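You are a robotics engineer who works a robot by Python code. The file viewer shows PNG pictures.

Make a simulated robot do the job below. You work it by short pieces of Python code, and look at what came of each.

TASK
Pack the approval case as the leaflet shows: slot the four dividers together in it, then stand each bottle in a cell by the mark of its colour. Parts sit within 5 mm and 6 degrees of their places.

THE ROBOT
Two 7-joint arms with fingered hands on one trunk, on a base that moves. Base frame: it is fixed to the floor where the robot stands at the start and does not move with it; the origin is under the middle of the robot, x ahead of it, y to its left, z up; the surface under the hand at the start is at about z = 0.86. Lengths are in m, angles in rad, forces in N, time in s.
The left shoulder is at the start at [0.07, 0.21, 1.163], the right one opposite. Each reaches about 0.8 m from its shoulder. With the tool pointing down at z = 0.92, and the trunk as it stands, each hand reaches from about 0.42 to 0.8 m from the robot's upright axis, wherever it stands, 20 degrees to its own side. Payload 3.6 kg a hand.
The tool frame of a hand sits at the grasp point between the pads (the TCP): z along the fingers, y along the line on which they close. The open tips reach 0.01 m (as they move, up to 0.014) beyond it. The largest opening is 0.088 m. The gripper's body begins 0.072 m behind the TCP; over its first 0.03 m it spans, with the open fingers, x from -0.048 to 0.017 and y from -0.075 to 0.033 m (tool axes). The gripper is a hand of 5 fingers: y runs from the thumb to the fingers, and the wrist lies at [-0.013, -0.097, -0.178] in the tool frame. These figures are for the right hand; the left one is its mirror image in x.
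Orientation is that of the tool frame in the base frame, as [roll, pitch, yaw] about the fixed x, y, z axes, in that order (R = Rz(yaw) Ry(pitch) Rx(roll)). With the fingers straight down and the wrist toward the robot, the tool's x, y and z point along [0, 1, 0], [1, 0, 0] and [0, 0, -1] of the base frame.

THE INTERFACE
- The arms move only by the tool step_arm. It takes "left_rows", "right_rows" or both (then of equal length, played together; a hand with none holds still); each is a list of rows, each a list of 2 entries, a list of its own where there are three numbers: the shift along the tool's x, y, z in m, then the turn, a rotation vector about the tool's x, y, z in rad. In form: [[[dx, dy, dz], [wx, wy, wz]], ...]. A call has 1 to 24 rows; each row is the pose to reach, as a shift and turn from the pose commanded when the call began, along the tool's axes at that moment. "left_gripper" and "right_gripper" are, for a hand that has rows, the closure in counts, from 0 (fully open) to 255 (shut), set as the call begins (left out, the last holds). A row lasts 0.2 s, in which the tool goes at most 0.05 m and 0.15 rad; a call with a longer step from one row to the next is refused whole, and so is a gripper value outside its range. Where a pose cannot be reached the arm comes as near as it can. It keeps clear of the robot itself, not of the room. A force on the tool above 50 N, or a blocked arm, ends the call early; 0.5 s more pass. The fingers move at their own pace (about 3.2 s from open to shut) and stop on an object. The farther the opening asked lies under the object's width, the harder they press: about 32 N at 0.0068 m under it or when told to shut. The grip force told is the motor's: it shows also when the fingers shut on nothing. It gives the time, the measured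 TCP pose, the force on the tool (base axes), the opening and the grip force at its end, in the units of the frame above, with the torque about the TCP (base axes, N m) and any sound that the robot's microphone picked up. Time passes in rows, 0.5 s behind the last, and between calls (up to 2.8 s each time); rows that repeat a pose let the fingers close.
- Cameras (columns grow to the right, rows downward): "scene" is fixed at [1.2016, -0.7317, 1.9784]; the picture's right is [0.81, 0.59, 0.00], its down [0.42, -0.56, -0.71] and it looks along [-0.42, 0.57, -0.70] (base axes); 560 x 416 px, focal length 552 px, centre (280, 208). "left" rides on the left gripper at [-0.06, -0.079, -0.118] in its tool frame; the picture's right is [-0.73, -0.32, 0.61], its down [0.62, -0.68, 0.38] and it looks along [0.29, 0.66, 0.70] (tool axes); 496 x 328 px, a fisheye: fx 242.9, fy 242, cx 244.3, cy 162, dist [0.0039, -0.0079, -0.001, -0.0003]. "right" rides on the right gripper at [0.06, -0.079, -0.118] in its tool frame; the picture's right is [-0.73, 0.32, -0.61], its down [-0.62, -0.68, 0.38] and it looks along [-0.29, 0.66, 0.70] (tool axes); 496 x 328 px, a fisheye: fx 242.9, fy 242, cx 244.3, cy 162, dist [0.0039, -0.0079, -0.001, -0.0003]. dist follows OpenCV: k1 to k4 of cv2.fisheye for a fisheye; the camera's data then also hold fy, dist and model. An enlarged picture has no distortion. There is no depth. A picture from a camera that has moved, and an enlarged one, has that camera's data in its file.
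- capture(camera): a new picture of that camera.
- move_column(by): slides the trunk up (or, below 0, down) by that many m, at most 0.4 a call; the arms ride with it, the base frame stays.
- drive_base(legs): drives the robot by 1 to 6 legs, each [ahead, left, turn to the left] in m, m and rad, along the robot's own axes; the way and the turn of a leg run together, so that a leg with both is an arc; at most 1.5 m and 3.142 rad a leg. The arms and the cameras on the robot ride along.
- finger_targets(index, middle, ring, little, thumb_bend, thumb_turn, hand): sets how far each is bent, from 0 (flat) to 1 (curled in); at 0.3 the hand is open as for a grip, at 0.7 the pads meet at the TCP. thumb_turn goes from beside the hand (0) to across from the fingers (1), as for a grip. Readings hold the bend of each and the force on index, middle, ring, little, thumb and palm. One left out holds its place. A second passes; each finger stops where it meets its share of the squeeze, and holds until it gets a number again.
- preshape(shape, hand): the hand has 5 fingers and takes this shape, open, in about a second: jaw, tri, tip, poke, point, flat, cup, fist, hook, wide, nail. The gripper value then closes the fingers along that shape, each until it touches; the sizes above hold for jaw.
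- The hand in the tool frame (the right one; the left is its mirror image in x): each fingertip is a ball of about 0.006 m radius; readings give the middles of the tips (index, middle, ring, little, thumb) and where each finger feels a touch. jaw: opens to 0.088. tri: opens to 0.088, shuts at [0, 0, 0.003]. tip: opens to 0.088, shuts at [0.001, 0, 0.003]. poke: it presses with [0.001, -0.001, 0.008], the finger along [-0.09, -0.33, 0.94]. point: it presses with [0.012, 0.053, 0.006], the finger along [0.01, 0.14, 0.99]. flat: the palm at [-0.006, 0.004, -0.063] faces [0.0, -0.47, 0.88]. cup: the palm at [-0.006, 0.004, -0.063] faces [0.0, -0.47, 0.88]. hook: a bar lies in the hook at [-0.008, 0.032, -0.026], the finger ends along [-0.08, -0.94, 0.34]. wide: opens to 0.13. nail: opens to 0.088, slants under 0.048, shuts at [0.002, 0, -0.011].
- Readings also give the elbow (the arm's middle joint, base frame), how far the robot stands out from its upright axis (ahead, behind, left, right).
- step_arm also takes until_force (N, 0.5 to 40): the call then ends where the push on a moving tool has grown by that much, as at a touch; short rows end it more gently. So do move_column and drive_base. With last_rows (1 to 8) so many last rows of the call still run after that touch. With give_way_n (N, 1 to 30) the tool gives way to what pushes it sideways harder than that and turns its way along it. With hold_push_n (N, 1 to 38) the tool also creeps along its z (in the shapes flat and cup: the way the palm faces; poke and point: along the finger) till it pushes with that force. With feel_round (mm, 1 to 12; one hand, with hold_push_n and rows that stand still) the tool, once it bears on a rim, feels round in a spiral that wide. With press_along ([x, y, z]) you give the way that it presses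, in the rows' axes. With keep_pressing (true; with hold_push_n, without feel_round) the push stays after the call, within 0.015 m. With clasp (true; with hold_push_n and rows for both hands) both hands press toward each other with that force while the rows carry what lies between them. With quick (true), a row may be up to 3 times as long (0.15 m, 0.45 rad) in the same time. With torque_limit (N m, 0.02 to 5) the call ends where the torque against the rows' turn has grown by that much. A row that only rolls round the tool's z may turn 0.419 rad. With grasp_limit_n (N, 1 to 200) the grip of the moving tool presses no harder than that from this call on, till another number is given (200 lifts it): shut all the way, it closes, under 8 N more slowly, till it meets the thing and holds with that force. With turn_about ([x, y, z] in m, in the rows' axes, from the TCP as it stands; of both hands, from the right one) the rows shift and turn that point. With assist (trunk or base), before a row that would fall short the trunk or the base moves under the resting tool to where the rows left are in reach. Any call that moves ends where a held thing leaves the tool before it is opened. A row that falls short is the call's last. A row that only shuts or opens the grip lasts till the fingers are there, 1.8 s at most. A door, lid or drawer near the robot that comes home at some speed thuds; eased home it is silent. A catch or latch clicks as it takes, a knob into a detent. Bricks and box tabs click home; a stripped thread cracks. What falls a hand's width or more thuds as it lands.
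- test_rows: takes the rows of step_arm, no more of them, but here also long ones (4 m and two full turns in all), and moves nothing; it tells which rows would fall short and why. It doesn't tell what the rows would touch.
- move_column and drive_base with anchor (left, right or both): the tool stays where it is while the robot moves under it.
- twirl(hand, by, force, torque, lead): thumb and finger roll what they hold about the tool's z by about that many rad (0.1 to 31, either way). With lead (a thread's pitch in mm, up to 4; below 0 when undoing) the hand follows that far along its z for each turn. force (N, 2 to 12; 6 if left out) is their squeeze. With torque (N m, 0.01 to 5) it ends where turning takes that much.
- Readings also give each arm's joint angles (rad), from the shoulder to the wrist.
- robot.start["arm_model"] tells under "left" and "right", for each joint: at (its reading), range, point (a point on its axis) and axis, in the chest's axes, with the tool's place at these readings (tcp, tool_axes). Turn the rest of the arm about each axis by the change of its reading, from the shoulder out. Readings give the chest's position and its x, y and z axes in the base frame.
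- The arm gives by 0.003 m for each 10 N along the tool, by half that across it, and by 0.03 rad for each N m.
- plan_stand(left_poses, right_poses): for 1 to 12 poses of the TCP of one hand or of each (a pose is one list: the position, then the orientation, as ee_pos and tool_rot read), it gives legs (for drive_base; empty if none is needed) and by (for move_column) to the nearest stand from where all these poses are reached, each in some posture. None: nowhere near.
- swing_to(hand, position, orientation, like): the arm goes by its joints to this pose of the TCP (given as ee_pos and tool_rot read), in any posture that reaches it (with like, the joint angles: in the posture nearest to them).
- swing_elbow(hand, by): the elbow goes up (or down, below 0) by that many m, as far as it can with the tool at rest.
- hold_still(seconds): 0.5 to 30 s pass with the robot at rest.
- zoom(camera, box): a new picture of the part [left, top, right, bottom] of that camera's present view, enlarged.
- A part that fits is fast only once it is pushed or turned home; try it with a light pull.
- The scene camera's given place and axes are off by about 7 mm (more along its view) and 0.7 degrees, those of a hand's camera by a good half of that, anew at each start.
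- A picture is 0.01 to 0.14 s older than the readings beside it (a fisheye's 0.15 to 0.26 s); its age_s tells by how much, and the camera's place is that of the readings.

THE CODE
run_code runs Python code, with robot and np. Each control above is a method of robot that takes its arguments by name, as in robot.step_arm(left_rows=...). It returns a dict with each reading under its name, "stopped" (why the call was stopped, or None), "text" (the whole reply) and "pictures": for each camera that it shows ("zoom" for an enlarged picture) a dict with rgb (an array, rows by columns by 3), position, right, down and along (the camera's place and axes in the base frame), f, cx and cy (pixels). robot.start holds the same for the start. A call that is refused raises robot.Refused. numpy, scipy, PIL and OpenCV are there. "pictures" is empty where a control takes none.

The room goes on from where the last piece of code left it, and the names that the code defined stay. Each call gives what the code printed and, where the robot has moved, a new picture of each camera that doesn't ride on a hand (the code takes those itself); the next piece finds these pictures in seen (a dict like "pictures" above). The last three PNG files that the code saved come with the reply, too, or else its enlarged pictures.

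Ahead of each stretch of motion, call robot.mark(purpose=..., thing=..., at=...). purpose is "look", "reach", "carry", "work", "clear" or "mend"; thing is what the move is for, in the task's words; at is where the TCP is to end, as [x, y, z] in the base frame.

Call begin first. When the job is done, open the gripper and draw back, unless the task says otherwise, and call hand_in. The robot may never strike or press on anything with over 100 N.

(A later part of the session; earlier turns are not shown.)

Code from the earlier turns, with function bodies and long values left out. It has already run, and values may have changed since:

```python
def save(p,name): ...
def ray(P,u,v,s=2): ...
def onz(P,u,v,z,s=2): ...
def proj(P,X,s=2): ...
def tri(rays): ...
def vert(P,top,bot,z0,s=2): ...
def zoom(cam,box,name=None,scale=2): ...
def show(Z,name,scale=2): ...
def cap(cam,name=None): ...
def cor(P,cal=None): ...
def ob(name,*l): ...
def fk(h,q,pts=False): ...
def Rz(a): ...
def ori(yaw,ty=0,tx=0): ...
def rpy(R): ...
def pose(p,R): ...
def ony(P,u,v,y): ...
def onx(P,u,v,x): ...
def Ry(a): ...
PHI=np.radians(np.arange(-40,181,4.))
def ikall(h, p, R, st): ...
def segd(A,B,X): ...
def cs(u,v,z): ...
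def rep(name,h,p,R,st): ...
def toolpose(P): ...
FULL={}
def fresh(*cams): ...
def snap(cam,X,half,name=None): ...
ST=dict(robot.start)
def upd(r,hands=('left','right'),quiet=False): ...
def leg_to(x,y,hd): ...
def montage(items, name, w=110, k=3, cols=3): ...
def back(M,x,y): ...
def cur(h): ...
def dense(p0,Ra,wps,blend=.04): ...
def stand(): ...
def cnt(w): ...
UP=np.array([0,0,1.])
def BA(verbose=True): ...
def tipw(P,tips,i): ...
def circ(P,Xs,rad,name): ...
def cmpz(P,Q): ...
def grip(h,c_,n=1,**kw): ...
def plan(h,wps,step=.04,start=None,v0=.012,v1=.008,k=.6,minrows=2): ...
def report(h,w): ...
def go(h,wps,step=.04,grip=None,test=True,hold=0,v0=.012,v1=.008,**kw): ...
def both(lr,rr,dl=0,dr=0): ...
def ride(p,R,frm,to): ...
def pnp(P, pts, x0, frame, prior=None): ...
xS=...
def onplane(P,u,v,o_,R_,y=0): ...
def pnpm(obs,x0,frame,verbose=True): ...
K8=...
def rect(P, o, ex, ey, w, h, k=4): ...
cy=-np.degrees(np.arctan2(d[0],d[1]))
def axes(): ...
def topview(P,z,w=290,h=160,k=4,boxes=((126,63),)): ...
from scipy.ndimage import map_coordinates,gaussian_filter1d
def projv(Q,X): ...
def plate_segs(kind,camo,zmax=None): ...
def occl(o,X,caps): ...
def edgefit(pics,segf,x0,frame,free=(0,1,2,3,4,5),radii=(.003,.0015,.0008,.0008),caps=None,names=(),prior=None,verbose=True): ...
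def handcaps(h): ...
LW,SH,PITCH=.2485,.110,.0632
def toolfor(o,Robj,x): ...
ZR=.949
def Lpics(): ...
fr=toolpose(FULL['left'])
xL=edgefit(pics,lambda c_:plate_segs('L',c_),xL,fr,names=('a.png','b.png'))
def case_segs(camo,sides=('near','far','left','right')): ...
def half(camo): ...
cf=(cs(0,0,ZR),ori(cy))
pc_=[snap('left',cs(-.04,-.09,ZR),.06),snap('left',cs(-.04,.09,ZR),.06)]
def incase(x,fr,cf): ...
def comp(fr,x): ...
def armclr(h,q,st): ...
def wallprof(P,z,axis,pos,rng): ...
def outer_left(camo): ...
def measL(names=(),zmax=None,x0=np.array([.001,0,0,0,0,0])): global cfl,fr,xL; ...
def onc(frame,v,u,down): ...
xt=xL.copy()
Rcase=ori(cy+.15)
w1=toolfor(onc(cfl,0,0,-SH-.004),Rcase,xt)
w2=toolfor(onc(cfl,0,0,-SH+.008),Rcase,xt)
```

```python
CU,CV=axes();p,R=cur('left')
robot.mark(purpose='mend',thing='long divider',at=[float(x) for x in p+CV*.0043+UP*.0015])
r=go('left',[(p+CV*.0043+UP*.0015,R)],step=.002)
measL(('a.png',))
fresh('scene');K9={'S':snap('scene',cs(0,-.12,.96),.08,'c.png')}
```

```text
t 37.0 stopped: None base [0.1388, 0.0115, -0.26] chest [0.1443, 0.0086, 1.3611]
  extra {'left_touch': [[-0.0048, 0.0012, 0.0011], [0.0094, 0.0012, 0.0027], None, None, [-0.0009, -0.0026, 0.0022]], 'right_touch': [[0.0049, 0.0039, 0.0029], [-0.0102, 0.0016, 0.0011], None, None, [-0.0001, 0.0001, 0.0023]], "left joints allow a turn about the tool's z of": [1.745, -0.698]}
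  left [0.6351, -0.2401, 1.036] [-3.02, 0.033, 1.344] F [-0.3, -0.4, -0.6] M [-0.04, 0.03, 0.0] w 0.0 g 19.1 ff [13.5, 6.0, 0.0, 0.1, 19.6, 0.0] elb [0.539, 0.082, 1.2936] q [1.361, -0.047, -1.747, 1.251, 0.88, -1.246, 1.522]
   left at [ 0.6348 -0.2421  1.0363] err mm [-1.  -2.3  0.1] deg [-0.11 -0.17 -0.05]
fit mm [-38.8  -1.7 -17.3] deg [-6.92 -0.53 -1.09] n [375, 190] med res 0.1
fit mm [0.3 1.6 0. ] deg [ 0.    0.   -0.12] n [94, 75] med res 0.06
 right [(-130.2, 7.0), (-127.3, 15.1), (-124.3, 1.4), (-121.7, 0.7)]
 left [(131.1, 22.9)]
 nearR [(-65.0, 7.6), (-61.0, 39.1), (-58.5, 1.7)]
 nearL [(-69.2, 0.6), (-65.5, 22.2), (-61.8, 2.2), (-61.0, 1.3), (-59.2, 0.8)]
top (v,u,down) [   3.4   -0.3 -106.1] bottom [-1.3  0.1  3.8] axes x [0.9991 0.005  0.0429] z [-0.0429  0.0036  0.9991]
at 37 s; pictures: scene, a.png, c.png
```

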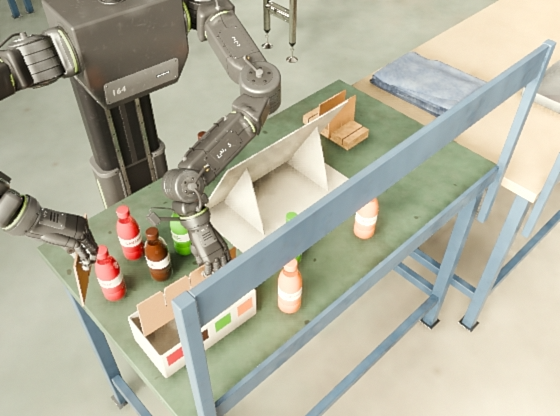

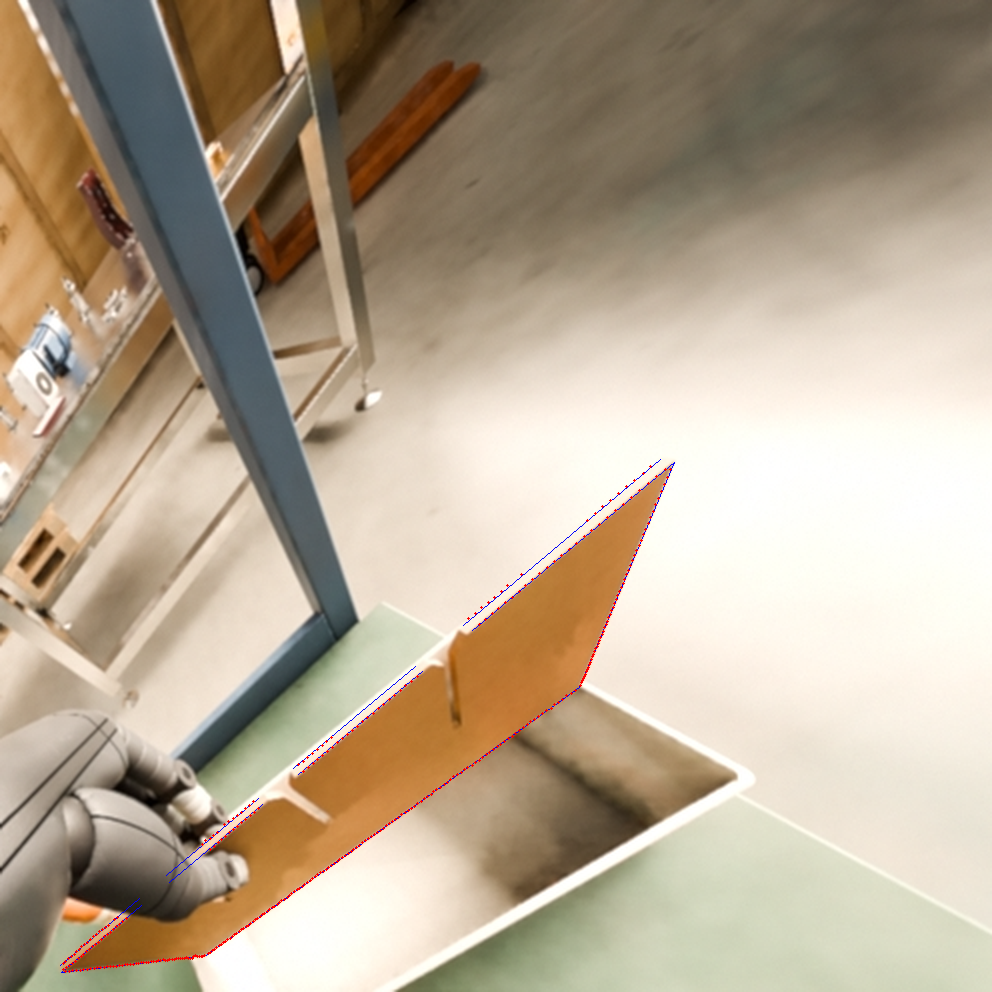

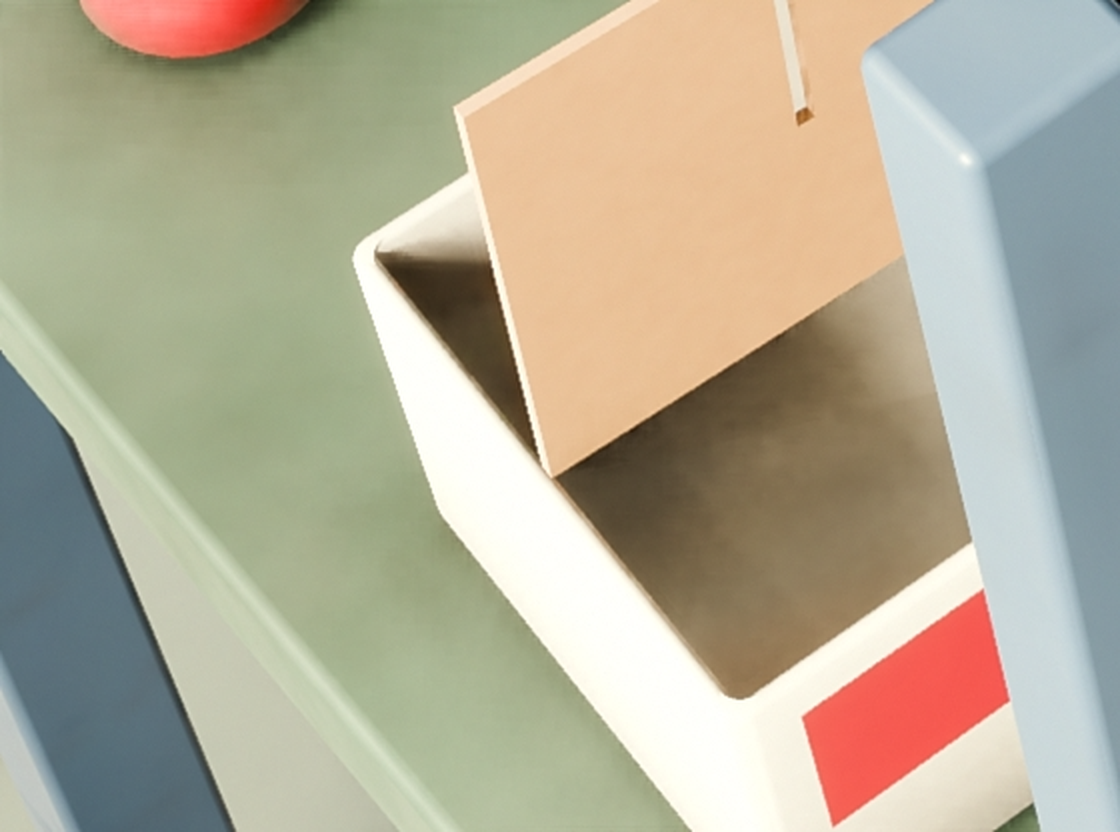

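```python
p,R=cur('left')
r=go('left',[(p+CV*.0016,R)],step=.002)
measL(('a.png',))
fresh('scene');K9={'S':snap('scene',cs(0,-.12,.96),.08,'c.png')}
```

```text
t 38.0 stopped: None base [0.1388, 0.0115, -0.26] chest [0.1442, 0.0084, 1.3616]
  extra {'left_touch': [[-0.0047, 0.0013, 0.0012], [0.01, 0.0003, 0.0018], None, None, [-0.0005, -0.0027, 0.0016]], 'right_touch': [[0.0047, 0.0045, 0.0034], [-0.0109, 0.0022, 0.0014], None, None, [0.0004, -0.0006, 0.0016]], "left joints allow a turn about the tool's z of": [1.745, -0.698]}
  left [0.6359, -0.2388, 1.035] [-3.02, 0.033, 1.346] F [0.1, 0.0, 0.3] M [-0.03, 0.0, 0.05] w 0.0 g 19.7 ff [13.7, 5.9, 0.0, 0.1, 19.6, 0.0] elb [0.5378, 0.0867, 1.2844] q [1.325, -0.033, -1.698, 1.258, 0.836, -1.272, 1.497]
   left at [ 0.6347 -0.2399  1.0349] err mm [-0.4  0.7 -1.4] deg [0.1  0.2  0.04]
fit mm [-39.2  -1.6 -17.2] deg [-6.89 -0.23 -1.2 ] n [369, 190] med res 0.06
fit mm [0.8 0.6 0. ] deg [ 0.    0.   -0.09] n [94, 65] med res 0.05
 right [(-129.6, 6.3), (-126.8, 15.0), (-123.8, 1.3), (-121.2, 0.6)]
 left [(129.9, 22.2)]
 nearR [(-66.2, 6.2), (-62.0, 41.2), (-59.9, 2.2), (-56.0, 0.9)]
 nearL [(-70.3, 0.5), (-66.5, 21.6), (-62.8, 2.0), (-62.0, 1.5), (-60.6, 0.9)]
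top (v,u,down) [   4.7    0.4 -104.5] bottom [0.7 0.3 5.4] axes x [0.9993 0.002  0.0364] z [-0.0364 -0.0004  0.9993]
at 38 s; pictures: scene, a.png, c.png
```

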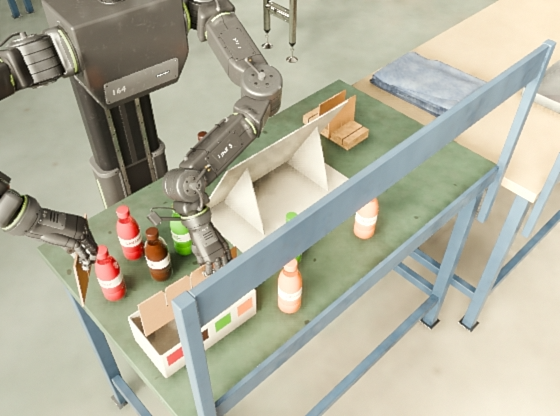

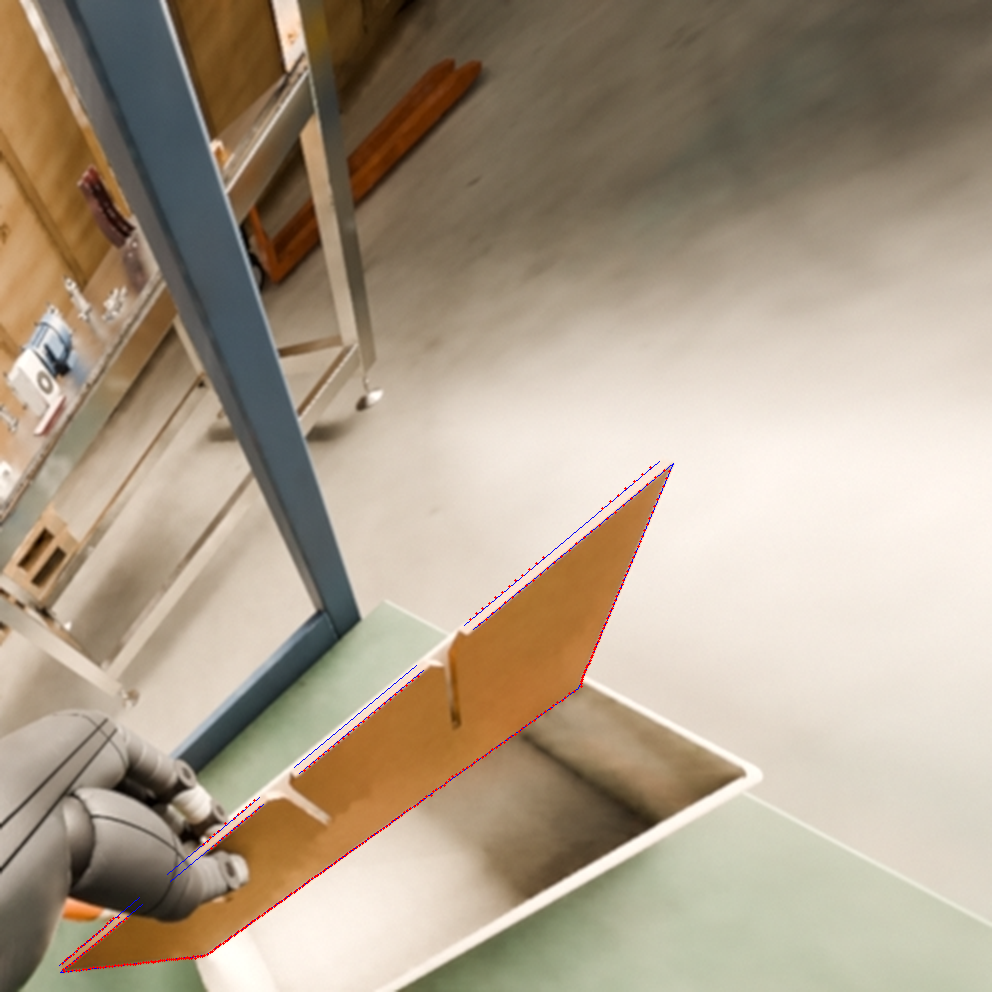

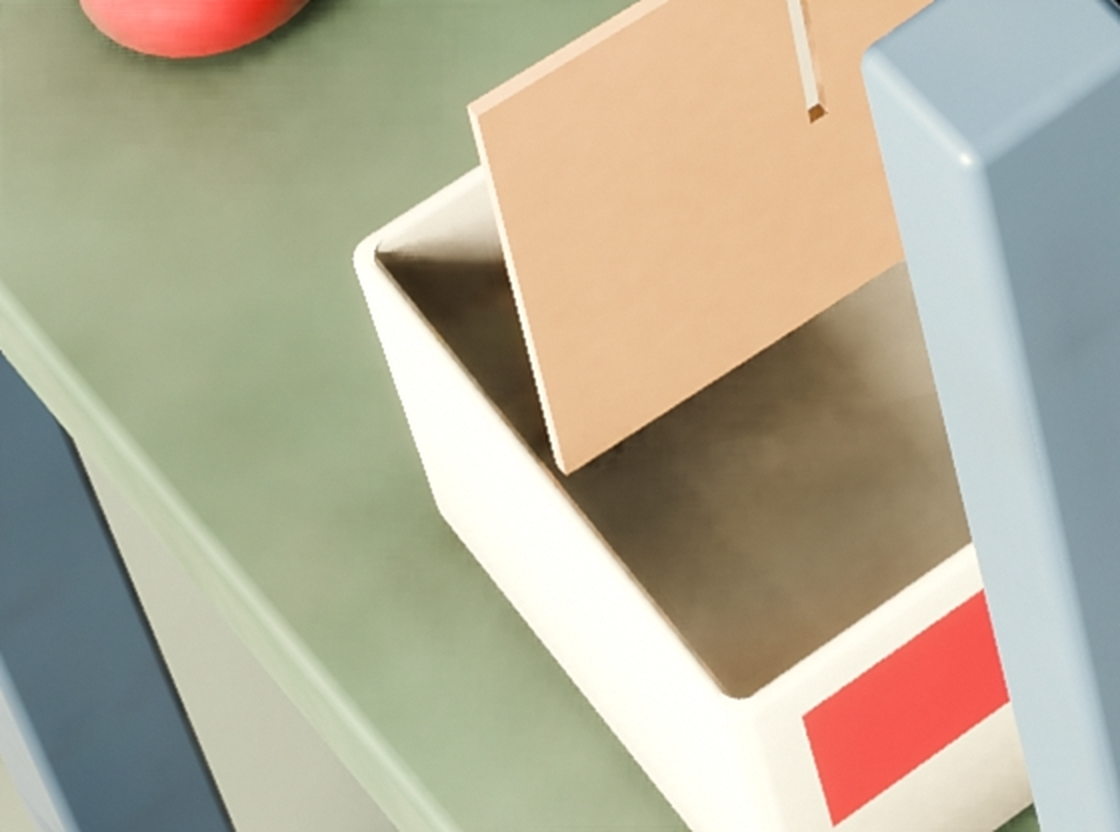

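```python
robot.mark(purpose='carry',thing='long divider',at=[float(x) for x in cs(0,.04,.958)])
p,R=cur('left')
r=go('left',[(p-CV*.0008-UP*.006,R,.002),(p-CV*.004-UP*.025,R,.005),(p-CV*.004-UP*.05,R)],step=.005,until_force=4)
measL(('a.png',))
def phinow(h):
    r_=ikall(h,*toolpose(FULL[h]),stand());return np.degrees(PHI[np.argmin(np.linalg.norm(r_['E']-ST[h+'_elbow'],axis=1))])
print('phi',phinow('left'),'clr',armclr('left',ST['left_joint angles'],stand()))
fresh('scene');K9={'S':snap('scene',cs(0,-.12,.96),.08,'c.png'),'R':snap('right',[.54,-.05,1.17],.12,'b.png')}
```

```text
t 40.7 stopped: None base [0.1388, 0.0115, -0.26] chest [0.1461, 0.009, 1.3622]
  extra {'left_touch': [[-0.0051, 0.0012, 0.0009], [0.0095, 0.001, 0.0017], None, None, [-0.001, -0.0025, 0.0022]], 'right_touch': [[0.0048, 0.004, 0.0033], [-0.0114, 0.0022, 0.0025], None, None, [0.0009, 0.0002, 0.0015]], "left joints allow a turn about the tool's z of": [1.571, -0.524]}
  left [0.6342, -0.2424, 0.9853] [-3.018, 0.033, 1.346] F [-0.3, -0.2, 0.0] M [0.02, 0.03, -0.01] w 0.0 g 19.4 ff [13.3, 6.1, 0.0, 0.1, 19.5, 0.0] elb [0.5214, 0.0763, 1.2426] q [1.19, -0.075, -1.669, 1.136, 0.717, -1.218, 1.457]
   left at [ 0.635  -0.2434  0.9861] err mm [1.  0.4 1.1] deg [-0.03 -0.1  -0.02]
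fit mm [-39.6  -1.5 -15.9] deg [-7.1   1.67 -1.35] n [378, 189] med res 0.1
fit mm [0.9 1.5 0. ] deg [ 0.    0.   -0.21] n [74, 28] med res 0.05
 right [(-129.6, 7.2), (-127.0, 13.2), (-123.8, 1.6)]
 left [(131.2, 24.8)]
 nearR [(-65.0, 4.8), (-61.0, 44.5), (-58.5, 1.8), (-55.2, 1.1)]
 nearL [(-74.5, 10.3), (-68.2, 0.6), (-65.3, 25.2), (-61.5, 1.3), (-60.9, 0.9)]
top (v,u,down) [  0.8   0.2 -54.4] bottom [ 0.4  0.8 55.6] axes x [1.     0.0036 0.0036] z [-0.0036  0.0053  1.    ]
phi 80.0 clr 0.09103698758027219
at 41 s; pictures: scene, a.png, c.png, b.png
```

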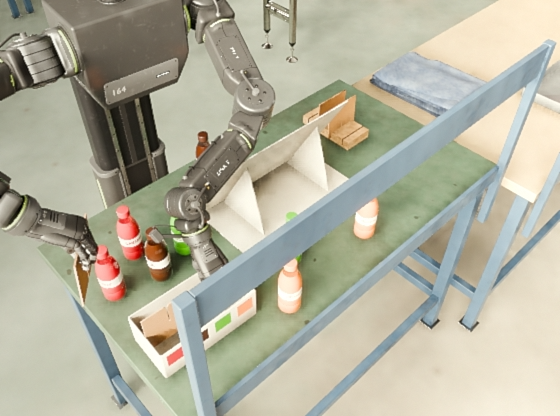

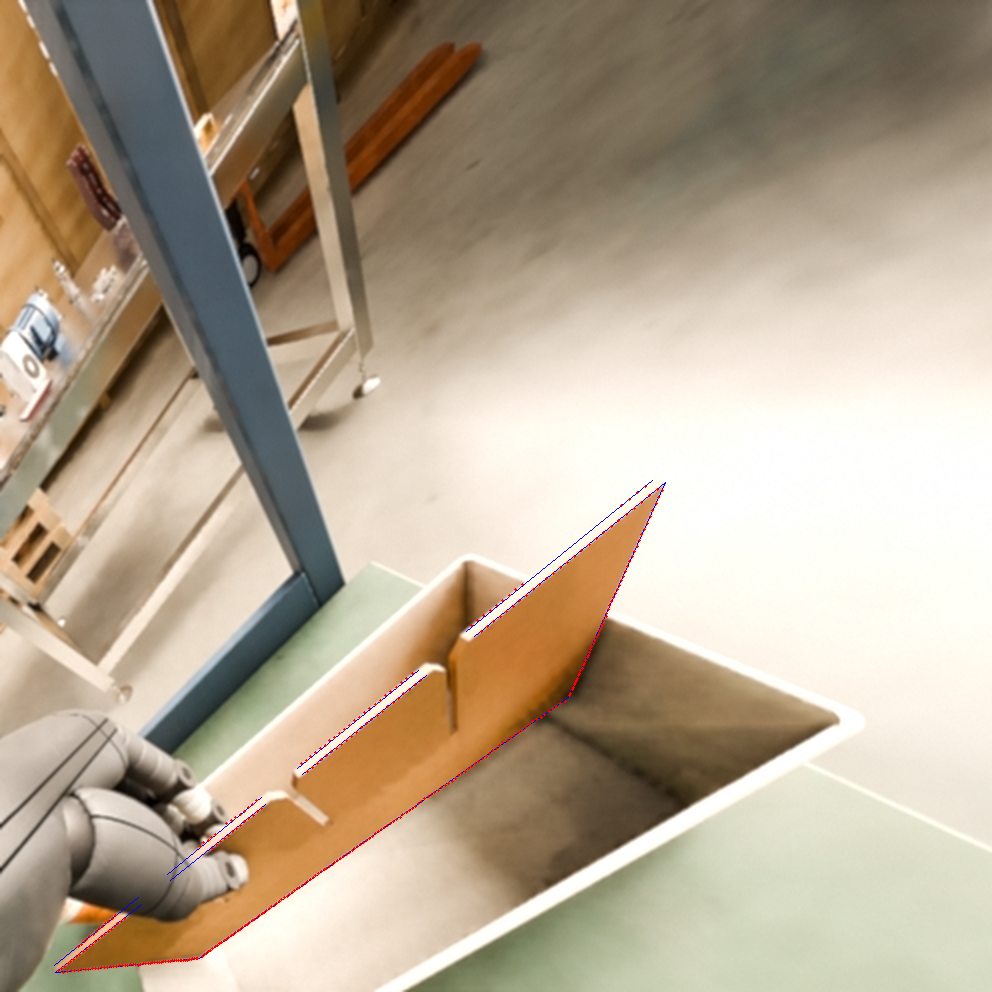

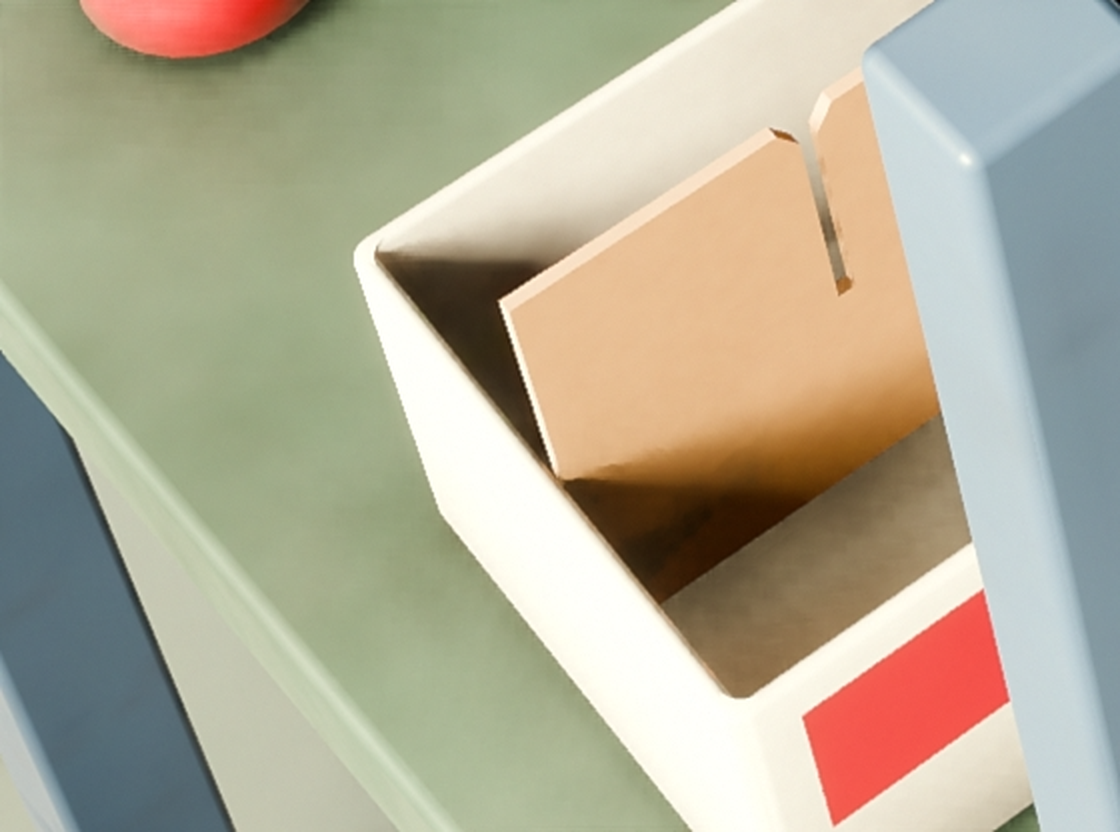

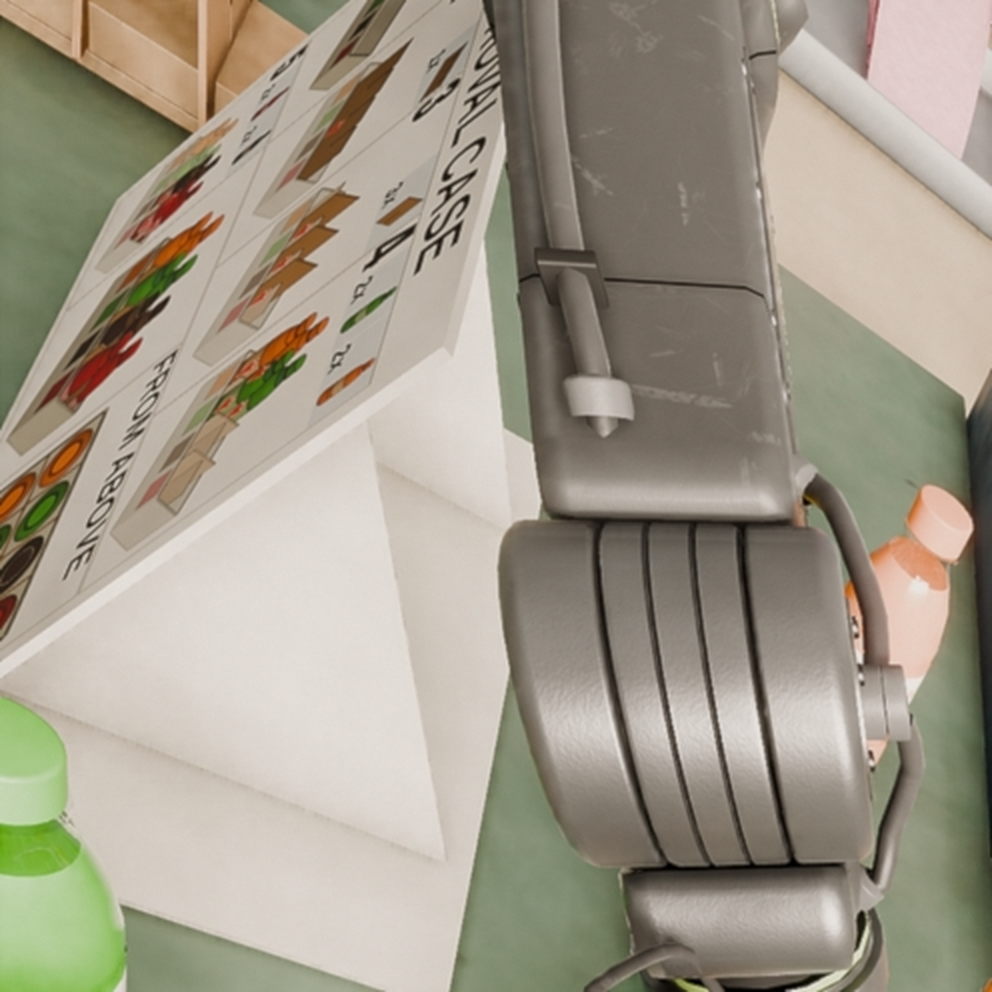

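```python
p,R=cur('left');w=(p-UP*.034-CU*.0005-CV*.0004,R)
r_=ikall('left',*w,stand());cl={int(round(np.degrees(PHI[i]))):round(float(armclr('left',r_['q'][i],stand())),3) for i in range(26,33)};print(cl)
if cl[72]<.056: upd(robot.swing_elbow(hand='left',by=.04),hands=('left',))
p,R=cur('left');w=(p-UP*.034-CU*.0005-CV*.0004,R)
r=go('left',[w],step=.004,v1=.0008,until_force=2.5)
measL(('a.png',))
print('phi',phinow('left'),'clr',armclr('left',ST['left_joint angles'],stand()))
```

```text
{64: 0.043, 68: 0.048, 72: 0.054, 76: 0.059, 80: 0.065, 84: 0.07, 88: 0.076}
t 41.7 stopped: None base [0.1388, 0.0115, -0.26] chest [0.146, 0.0089, 1.3623]
  extra {'left_touch': [[-0.0047, 0.0009, 0.0013], [0.0099, 0.0017, 0.0013], None, None, [-0.0006, -0.0022, 0.0019]], 'right_touch': [[0.0045, 0.0038, 0.0027], [-0.0109, 0.0018, 0.0018], None, None, [-0.0002, 0.0004, 0.0023]]}
  left [0.6344, -0.2421, 0.9853] [-3.022, 0.036, 1.346] F [-0.2, 0.0, -0.8] M [0.02, -0.02, 0.03] w 0.0 g 19.5 ff [13.5, 6.1, 0.1, 0.0, 19.5, 0.1] elb [0.5313, 0.0625, 1.29] q [1.358, -0.113, -1.932, 1.14, 0.934, -1.084, 1.593]
t 44.2 stopped: stopped in row 10 (left hand): the force on the tool changed by as much as was asked; the commanded pose now lies on the row's line, as far along as the tool got base [0.1388, 0.0115, -0.26] chest [0.1449, 0.009, 1.3606]
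  extra {'left_touch': [[-0.0053, 0.0009, 0.0008], [0.0105, 0.0009, 0.0021], None, None, [-0.0017, -0.0021, 0.0019]], 'right_touch': [[0.0054, 0.0042, 0.003], [-0.0105, 0.0024, 0.0022], None, None, [-0.0001, 0.0001, 0.0018]], "left joints allow a turn about the tool's z of": [0.873, -0.524], 'stopped in row 10 (left hand)': "the force on the tool changed by as much as was asked; the commanded pose now lies on the row's line, as far along as the tool got"}
  left [0.6346, -0.2405, 0.9558] [-3.022, 0.032, 1.345] F [-1.1, 0.1, 1.8] M [-0.01, 0.02, -0.02] w 0.0 g 19.9 ff [13.7, 6.2, 0.0, 0.0, 20.0, 0.1] elb [0.5127, 0.0689, 1.2393] q [1.168, -0.103, -1.737, 1.063, 0.721, -1.14, 1.482]
   left at [ 0.6349 -0.242   0.9553] err mm [0.3 1.4 3.2] deg [0.13 0.11 0.05]
fit mm [-40.5  -1.8 -16.1] deg [-7.59  1.9  -1.53] n [368, 190] med res 0.1
fit mm [ 0.8 -1.2  0. ] deg [0.  0.  0.3] n [18, 42] med res 0.09
 right [(-126.0, 12.4)]
 left [(128.1, 0.5), (131.9, 19.5)]
 nearR [(-71.8, 5.8), (-63.6, 1.1), (-60.0, 41.0), (-58.4, 3.0), (-54.4, 0.7)]
 nearL [(-71.2, 10.4), (-67.5, 0.5), (-64.5, 22.2), (-60.9, 2.0), (-60.1, 1.7), (-58.9, 0.6)]
top (v,u,down) [  1.3   2.4 -23.9] bottom [ 1.5  3.8 86.1] axes x [ 1.     -0.009  -0.0015] z [0.0017 0.0129 0.9999]
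phi 84.0 clr 0.07292452642381325
at 44 s; pictures: scene, a.png
```

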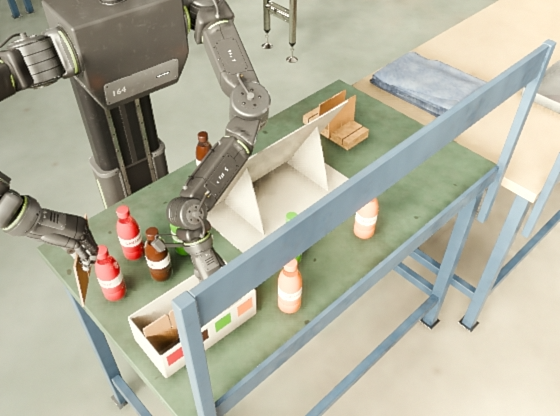

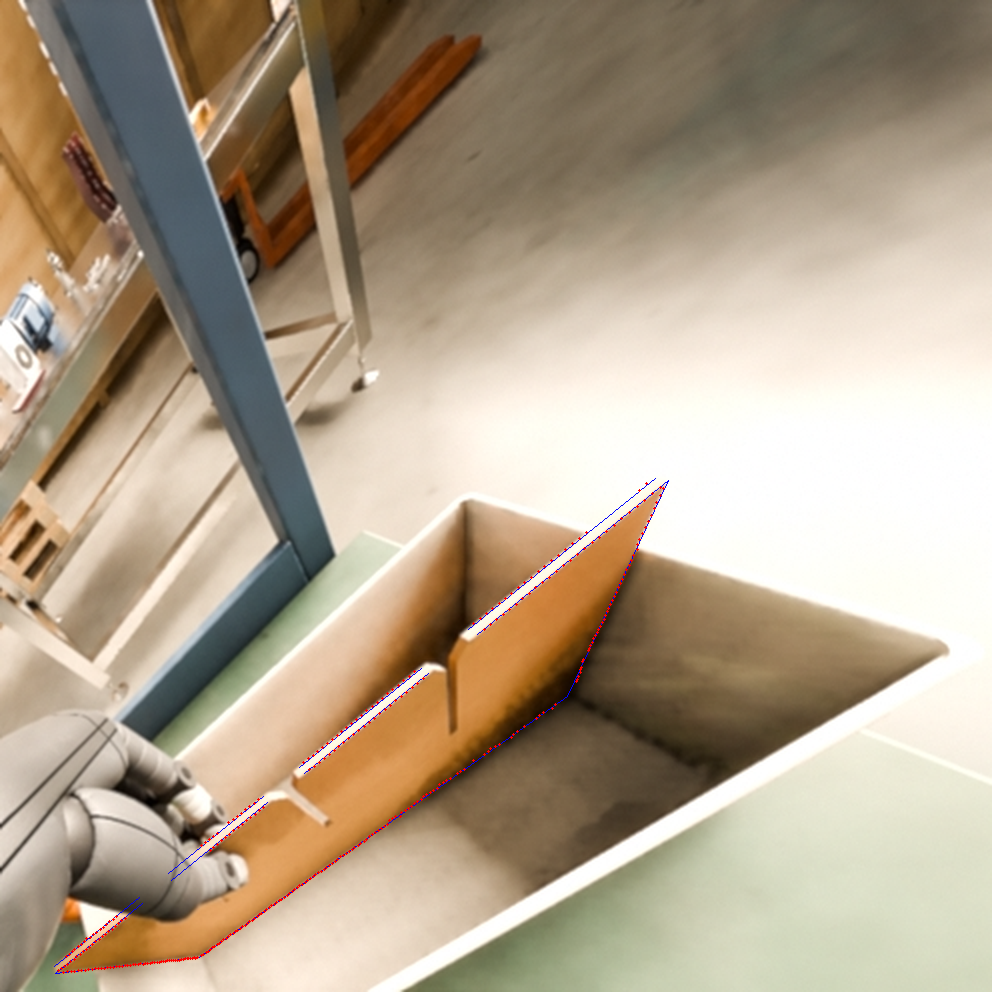

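```python
SW=.1228
def Spics():
    p,R=toolpose(FULL['right']);return [snap('right',p+R@[.02,0,.03],.08)]
fresh('right');frS=toolpose(FULL['right'])
xS=edgefit(Spics(),lambda c_:plate_segs('S',c_),xS,frS,names=('a.png',))
ZT=.973
CC=cs(.001,.0008,0)[:2];cy+=.1;cf=(cs(0,0,ZR),ori(cy));CU,CV=axes()
xt=xS.copy();xt[3]+=np.radians(.5)
w=toolfor(cs(0,-PITCH,ZT+SH+.010),ori(cy+90),xt);rep('hover','right',*w,stand());rep('down','right',*toolfor(cs(0,-PITCH,ZT),ori(cy+90),xt),stand())
robot.mark(purpose='carry',thing='short divider',at=[float(x) for x in w[0]-UP*.12])
r=go('right',[(w[0]+UP*.07,w[1],.06),w])
fresh('left','right','scene');frS=toolpose(FULL['right'])
xS=edgefit(Spics(),lambda c_:plate_segs('S',c_),xS,frS,names=('a.png',))
K10={'L':snap('left',cs(0,-PITCH,.99),.07,'b.png'),'S':snap('scene',cs(0,-.08,.99),.1,'c.png')}
```

```text
fit mm [ 20.5   6.1 -15.7] deg [ 6.71 -0.95  6.38] n [239] med res 0.0
hover      d=0.56 mg 0.16 | phi 88..120 Ez 1.29..1.35 clr 0.441
down       d=0.60 mg 0.09 | phi 92..120 Ez 1.24..1.26 clr 0.381
t 46.7 stopped: None base [0.1388, 0.0115, -0.26] chest [0.1468, 0.0097, 1.3614]
  extra {'left_touch': [[-0.0047, 0.0014, 0.0018], [0.0103, 0.0006, 0.0024], None, None, [-0.0004, -0.0025, 0.002]], 'right_touch': [[0.0053, 0.0033, 0.0031], [-0.0112, 0.0024, 0.0017], None, None, [-0.0003, 0.0009, 0.0023]], "right joints allow a turn about the tool's z of": [1.047, -0.175]}
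  right [0.6336, -0.3512, 1.072] [3.017, -0.012, 3.054] F [-1.0, 0.2, 0.4] M [-0.02, 0.03, -0.01] w 0.0001 g 29.0 ff [18.8, 9.8, 0.1, 0.1, 28.6, 0.0] elb [0.3576, -0.4422, 1.3293] q [1.471, 0.695, -1.841, 0.974, 2.506, -1.279, -1.721]
   right at [ 0.633  -0.3511  1.0746] err mm [ 0.1 -1.1 -1.8] deg [-0.03  0.17  0.18]
fit mm [ 20.6   6.4 -15.7] deg [ 7.17 -0.97  6.76] n [243] med res 0.01
at 47 s; pictures: scene, a.png, b.png, c.png
```

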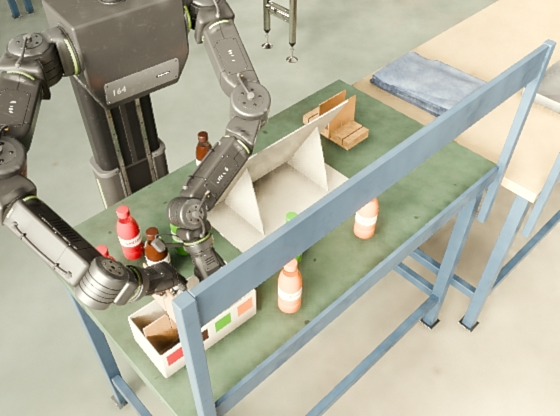

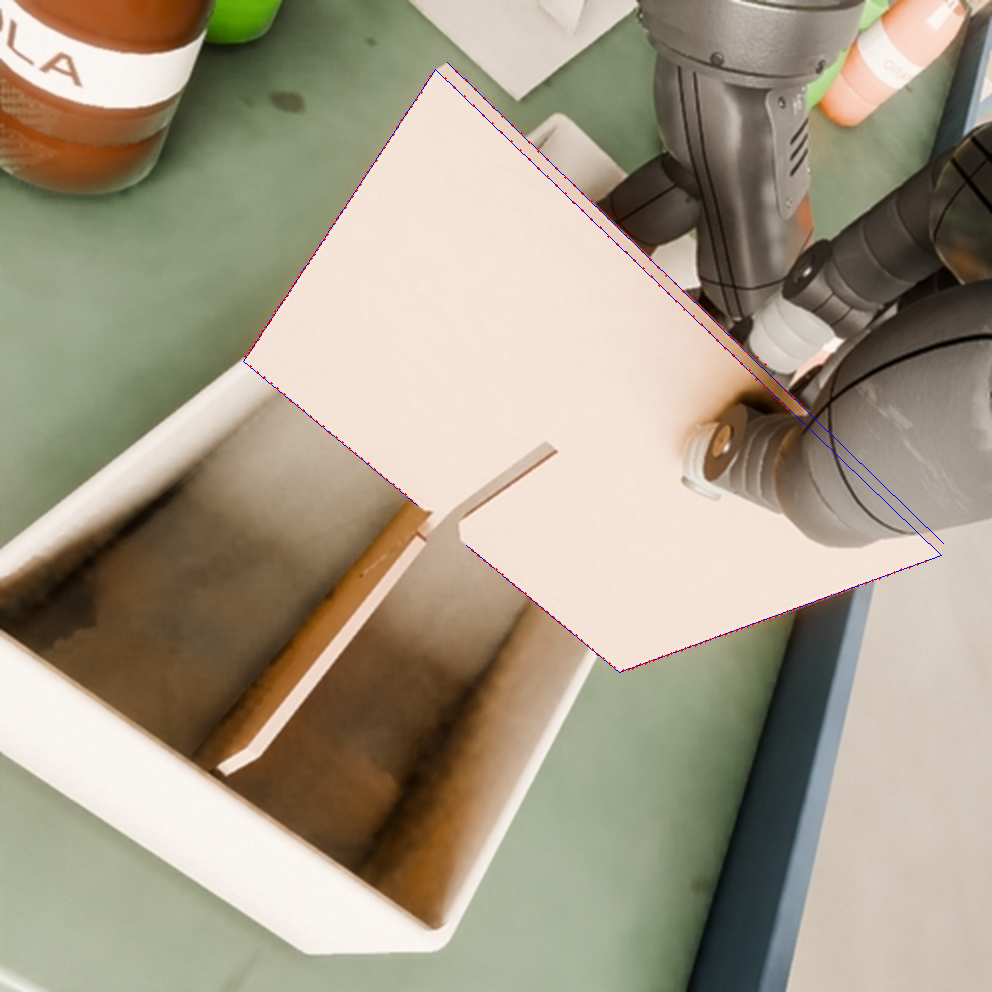

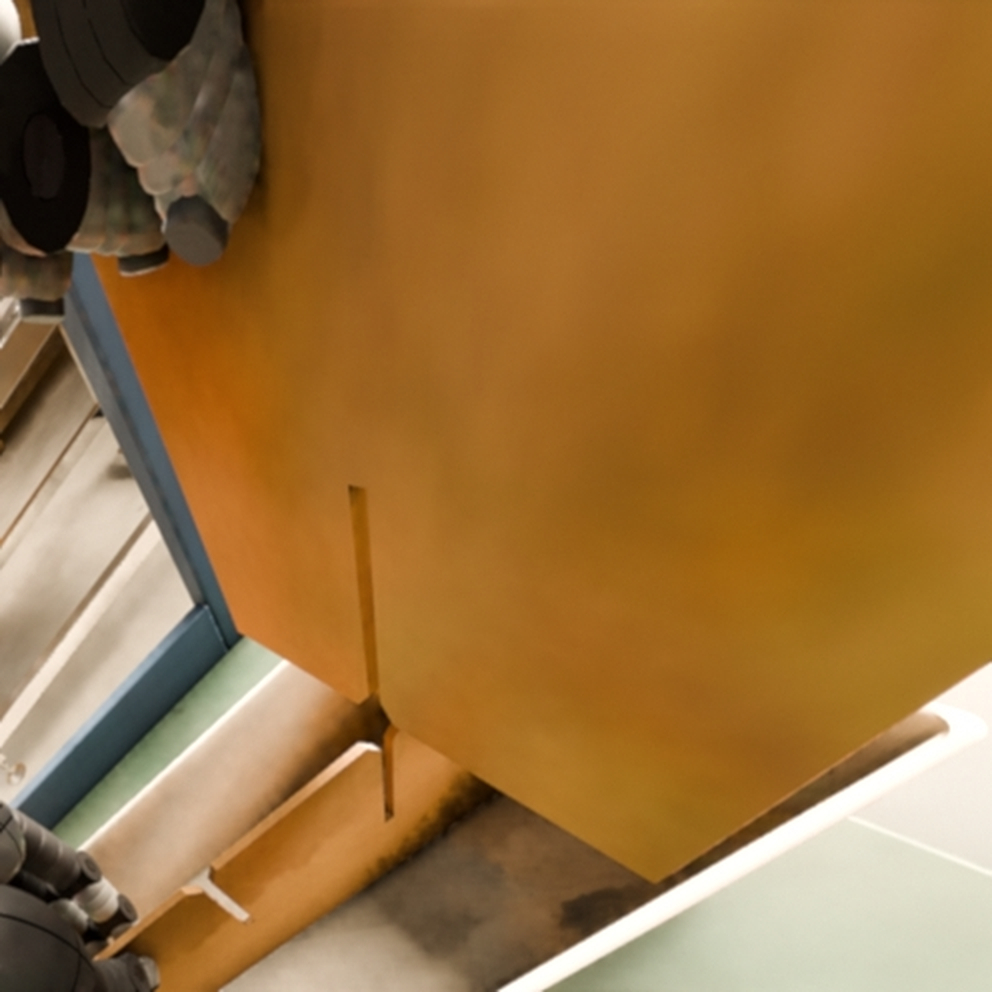

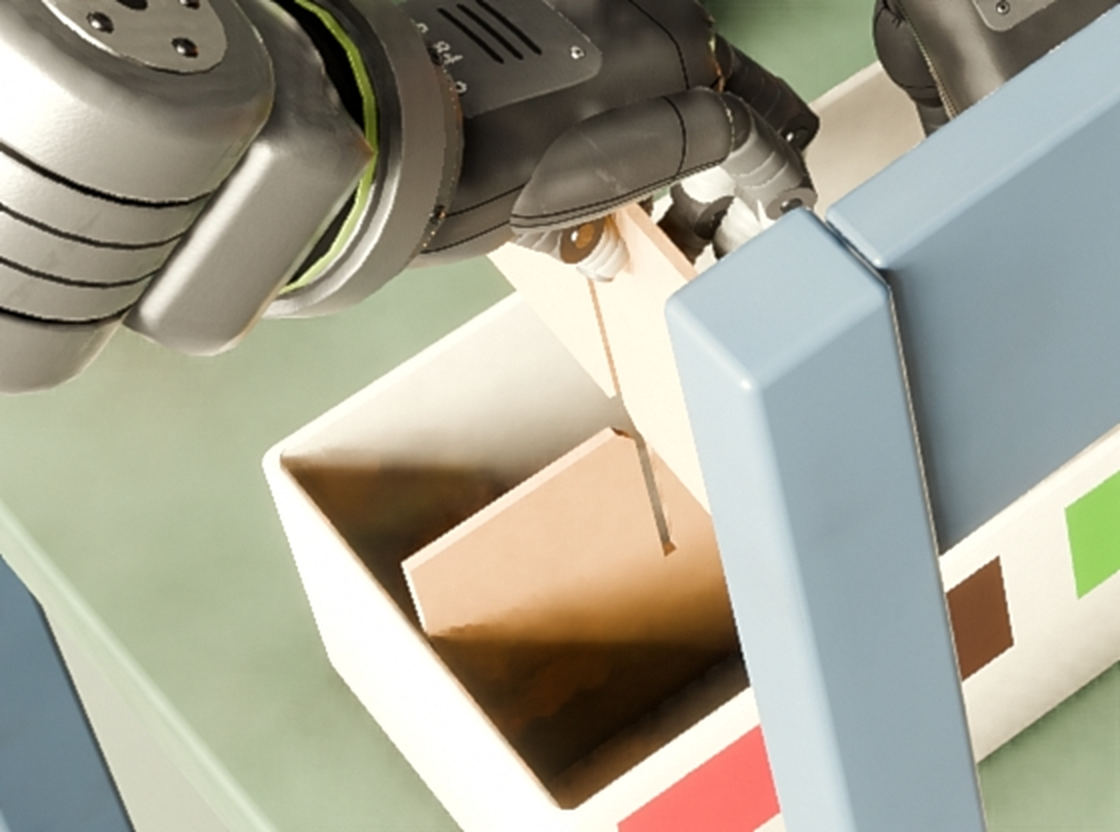

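```python
def inframe(fr_,ref):
    t=ref[1].T@(fr_[0]-ref[0]);b_=ref[1].T@(fr_[0]+fr_[1]@[0,0,SH]-ref[0])
    print('   top (v,u,down)',np.round(t*1000,1),'bottom',np.round(b_*1000,1),'x',ref[1].T@fr_[1][:,0],'z',ref[1].T@fr_[1][:,2])
def rightview(k=-1):
    P=snap('right',cs(0,max(-.1,k*PITCH-.035),.96),.075)
    rng=(k*PITCH-.05,k*PITCH-.025)
    print(' R near',wallprof(P,.948,'u',-.0645,rng));print(' R far',wallprof(P,.948,'u',.0645,rng));print(' R L top',wallprof(P,ZT,'u',0,rng))
    print(' R right',wallprof(P,.948,'v',-.1275,(-.05,-.02)));print(' R Lend',wallprof(P,ZT,'v',-.124,(-.0025,-.0005)));return P
def leftview(names=(),zmax=None):
    global xL,fr
    fr=toolpose(FULL['left']);ps=[snap('left',cs(0,-PITCH,.99),.07),snap('left',cs(-.05,-PITCH,1.0),.05)]
    x=edgefit(ps,lambda c_:plate_segs('S',c_,zmax)[2:],xS,frS,free=(0,1,2),names=names,caps=[])
    print(' S from left in case');inframe(comp(frS,x),cf);print(' L');inframe(comp(fr,xL),cf)
    print(' L near',wallprof(ps[0],.948,'u',-.0645,(-.04,-.02)));print(' L far',wallprof(ps[0],.948,'u',.0645,(-.04,-.02)));print(' L top',wallprof(ps[0],ZT,'u',0,(-.04,-.02)))
print(' S from right');inframe(comp(frS,xS),cf)
P=rightview();topview(P,.948,boxes=((125.3,62.5),)).save('b.png')
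leftview(('a.png',))
```

```text
S from right
   top (v,u,down) [ -64.     0.2 -142.2] bottom [-64.   -0.1 -32.2] x [ 0.0035 -1.     -0.0029] z [-0.0005 -0.0029  1.    ]
 R near [(-71.5, 0.6), (-67.5, 26.2), (-63.6, 2.0), (-59.0, 6.0), (-52.8, 0.9)]
 R far [(53.0, 1.2), (57.7, 1.8), (63.2, 6.2), (66.8, 15.9)]
 R L top [(-11.6, 1.1), (-10.2, 3.8), (-8.9, 4.4), (-2.4, 28.7), (-0.1, 1.7), (0.8, 38.4)]
 R right [(-138.9, 0.4), (-126.7, 16.5), (-125.8, 25.8)]
 R Lend [(-131.3, 15.6), (-130.6, 31.4), (-129.1, 13.4), (-127.3, 8.8), (-123.7, 4.5), (-121.5, 0.5), (-120.2, 0.5), (-118.8, 0.4), (-117.7, 0.7), (-117.0, 0.6), (-116.5, 0.6), (-115.0, 0.7), (-114.3, 0.6), (-113.0, 0.5)]
fit mm [ 20.3   9.  -14.7] deg [ 7.17 -0.97  6.76] n [117, 119] med res 0.05
 S from left in case
   top (v,u,down) [ -61.2    0.2 -141.5] bottom [-61.3  -0.1 -31.5] x [ 0.0035 -1.     -0.0029] z [-0.0005 -0.0029  1.    ]
 L
   top (v,u,down) [  1.6  -0.1 -24. ] bottom [ 1.8  1.3 86. ] x [ 1.     -0.0019 -0.0021] z [0.0021 0.0127 0.9999]
 L near [(-63.5, 3.4), (-61.6, 5.5), (-60.1, 2.0), (-54.4, 2.5)]
 L far [(63.0, 3.0), (66.7, 6.9), (73.5, 0.7)]
 L top [(-8.0, 0.9), (-1.7, 7.5), (1.8, 10.4), (3.2, 2.4)]
at 47 s; pictures: b.png, a.png
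```

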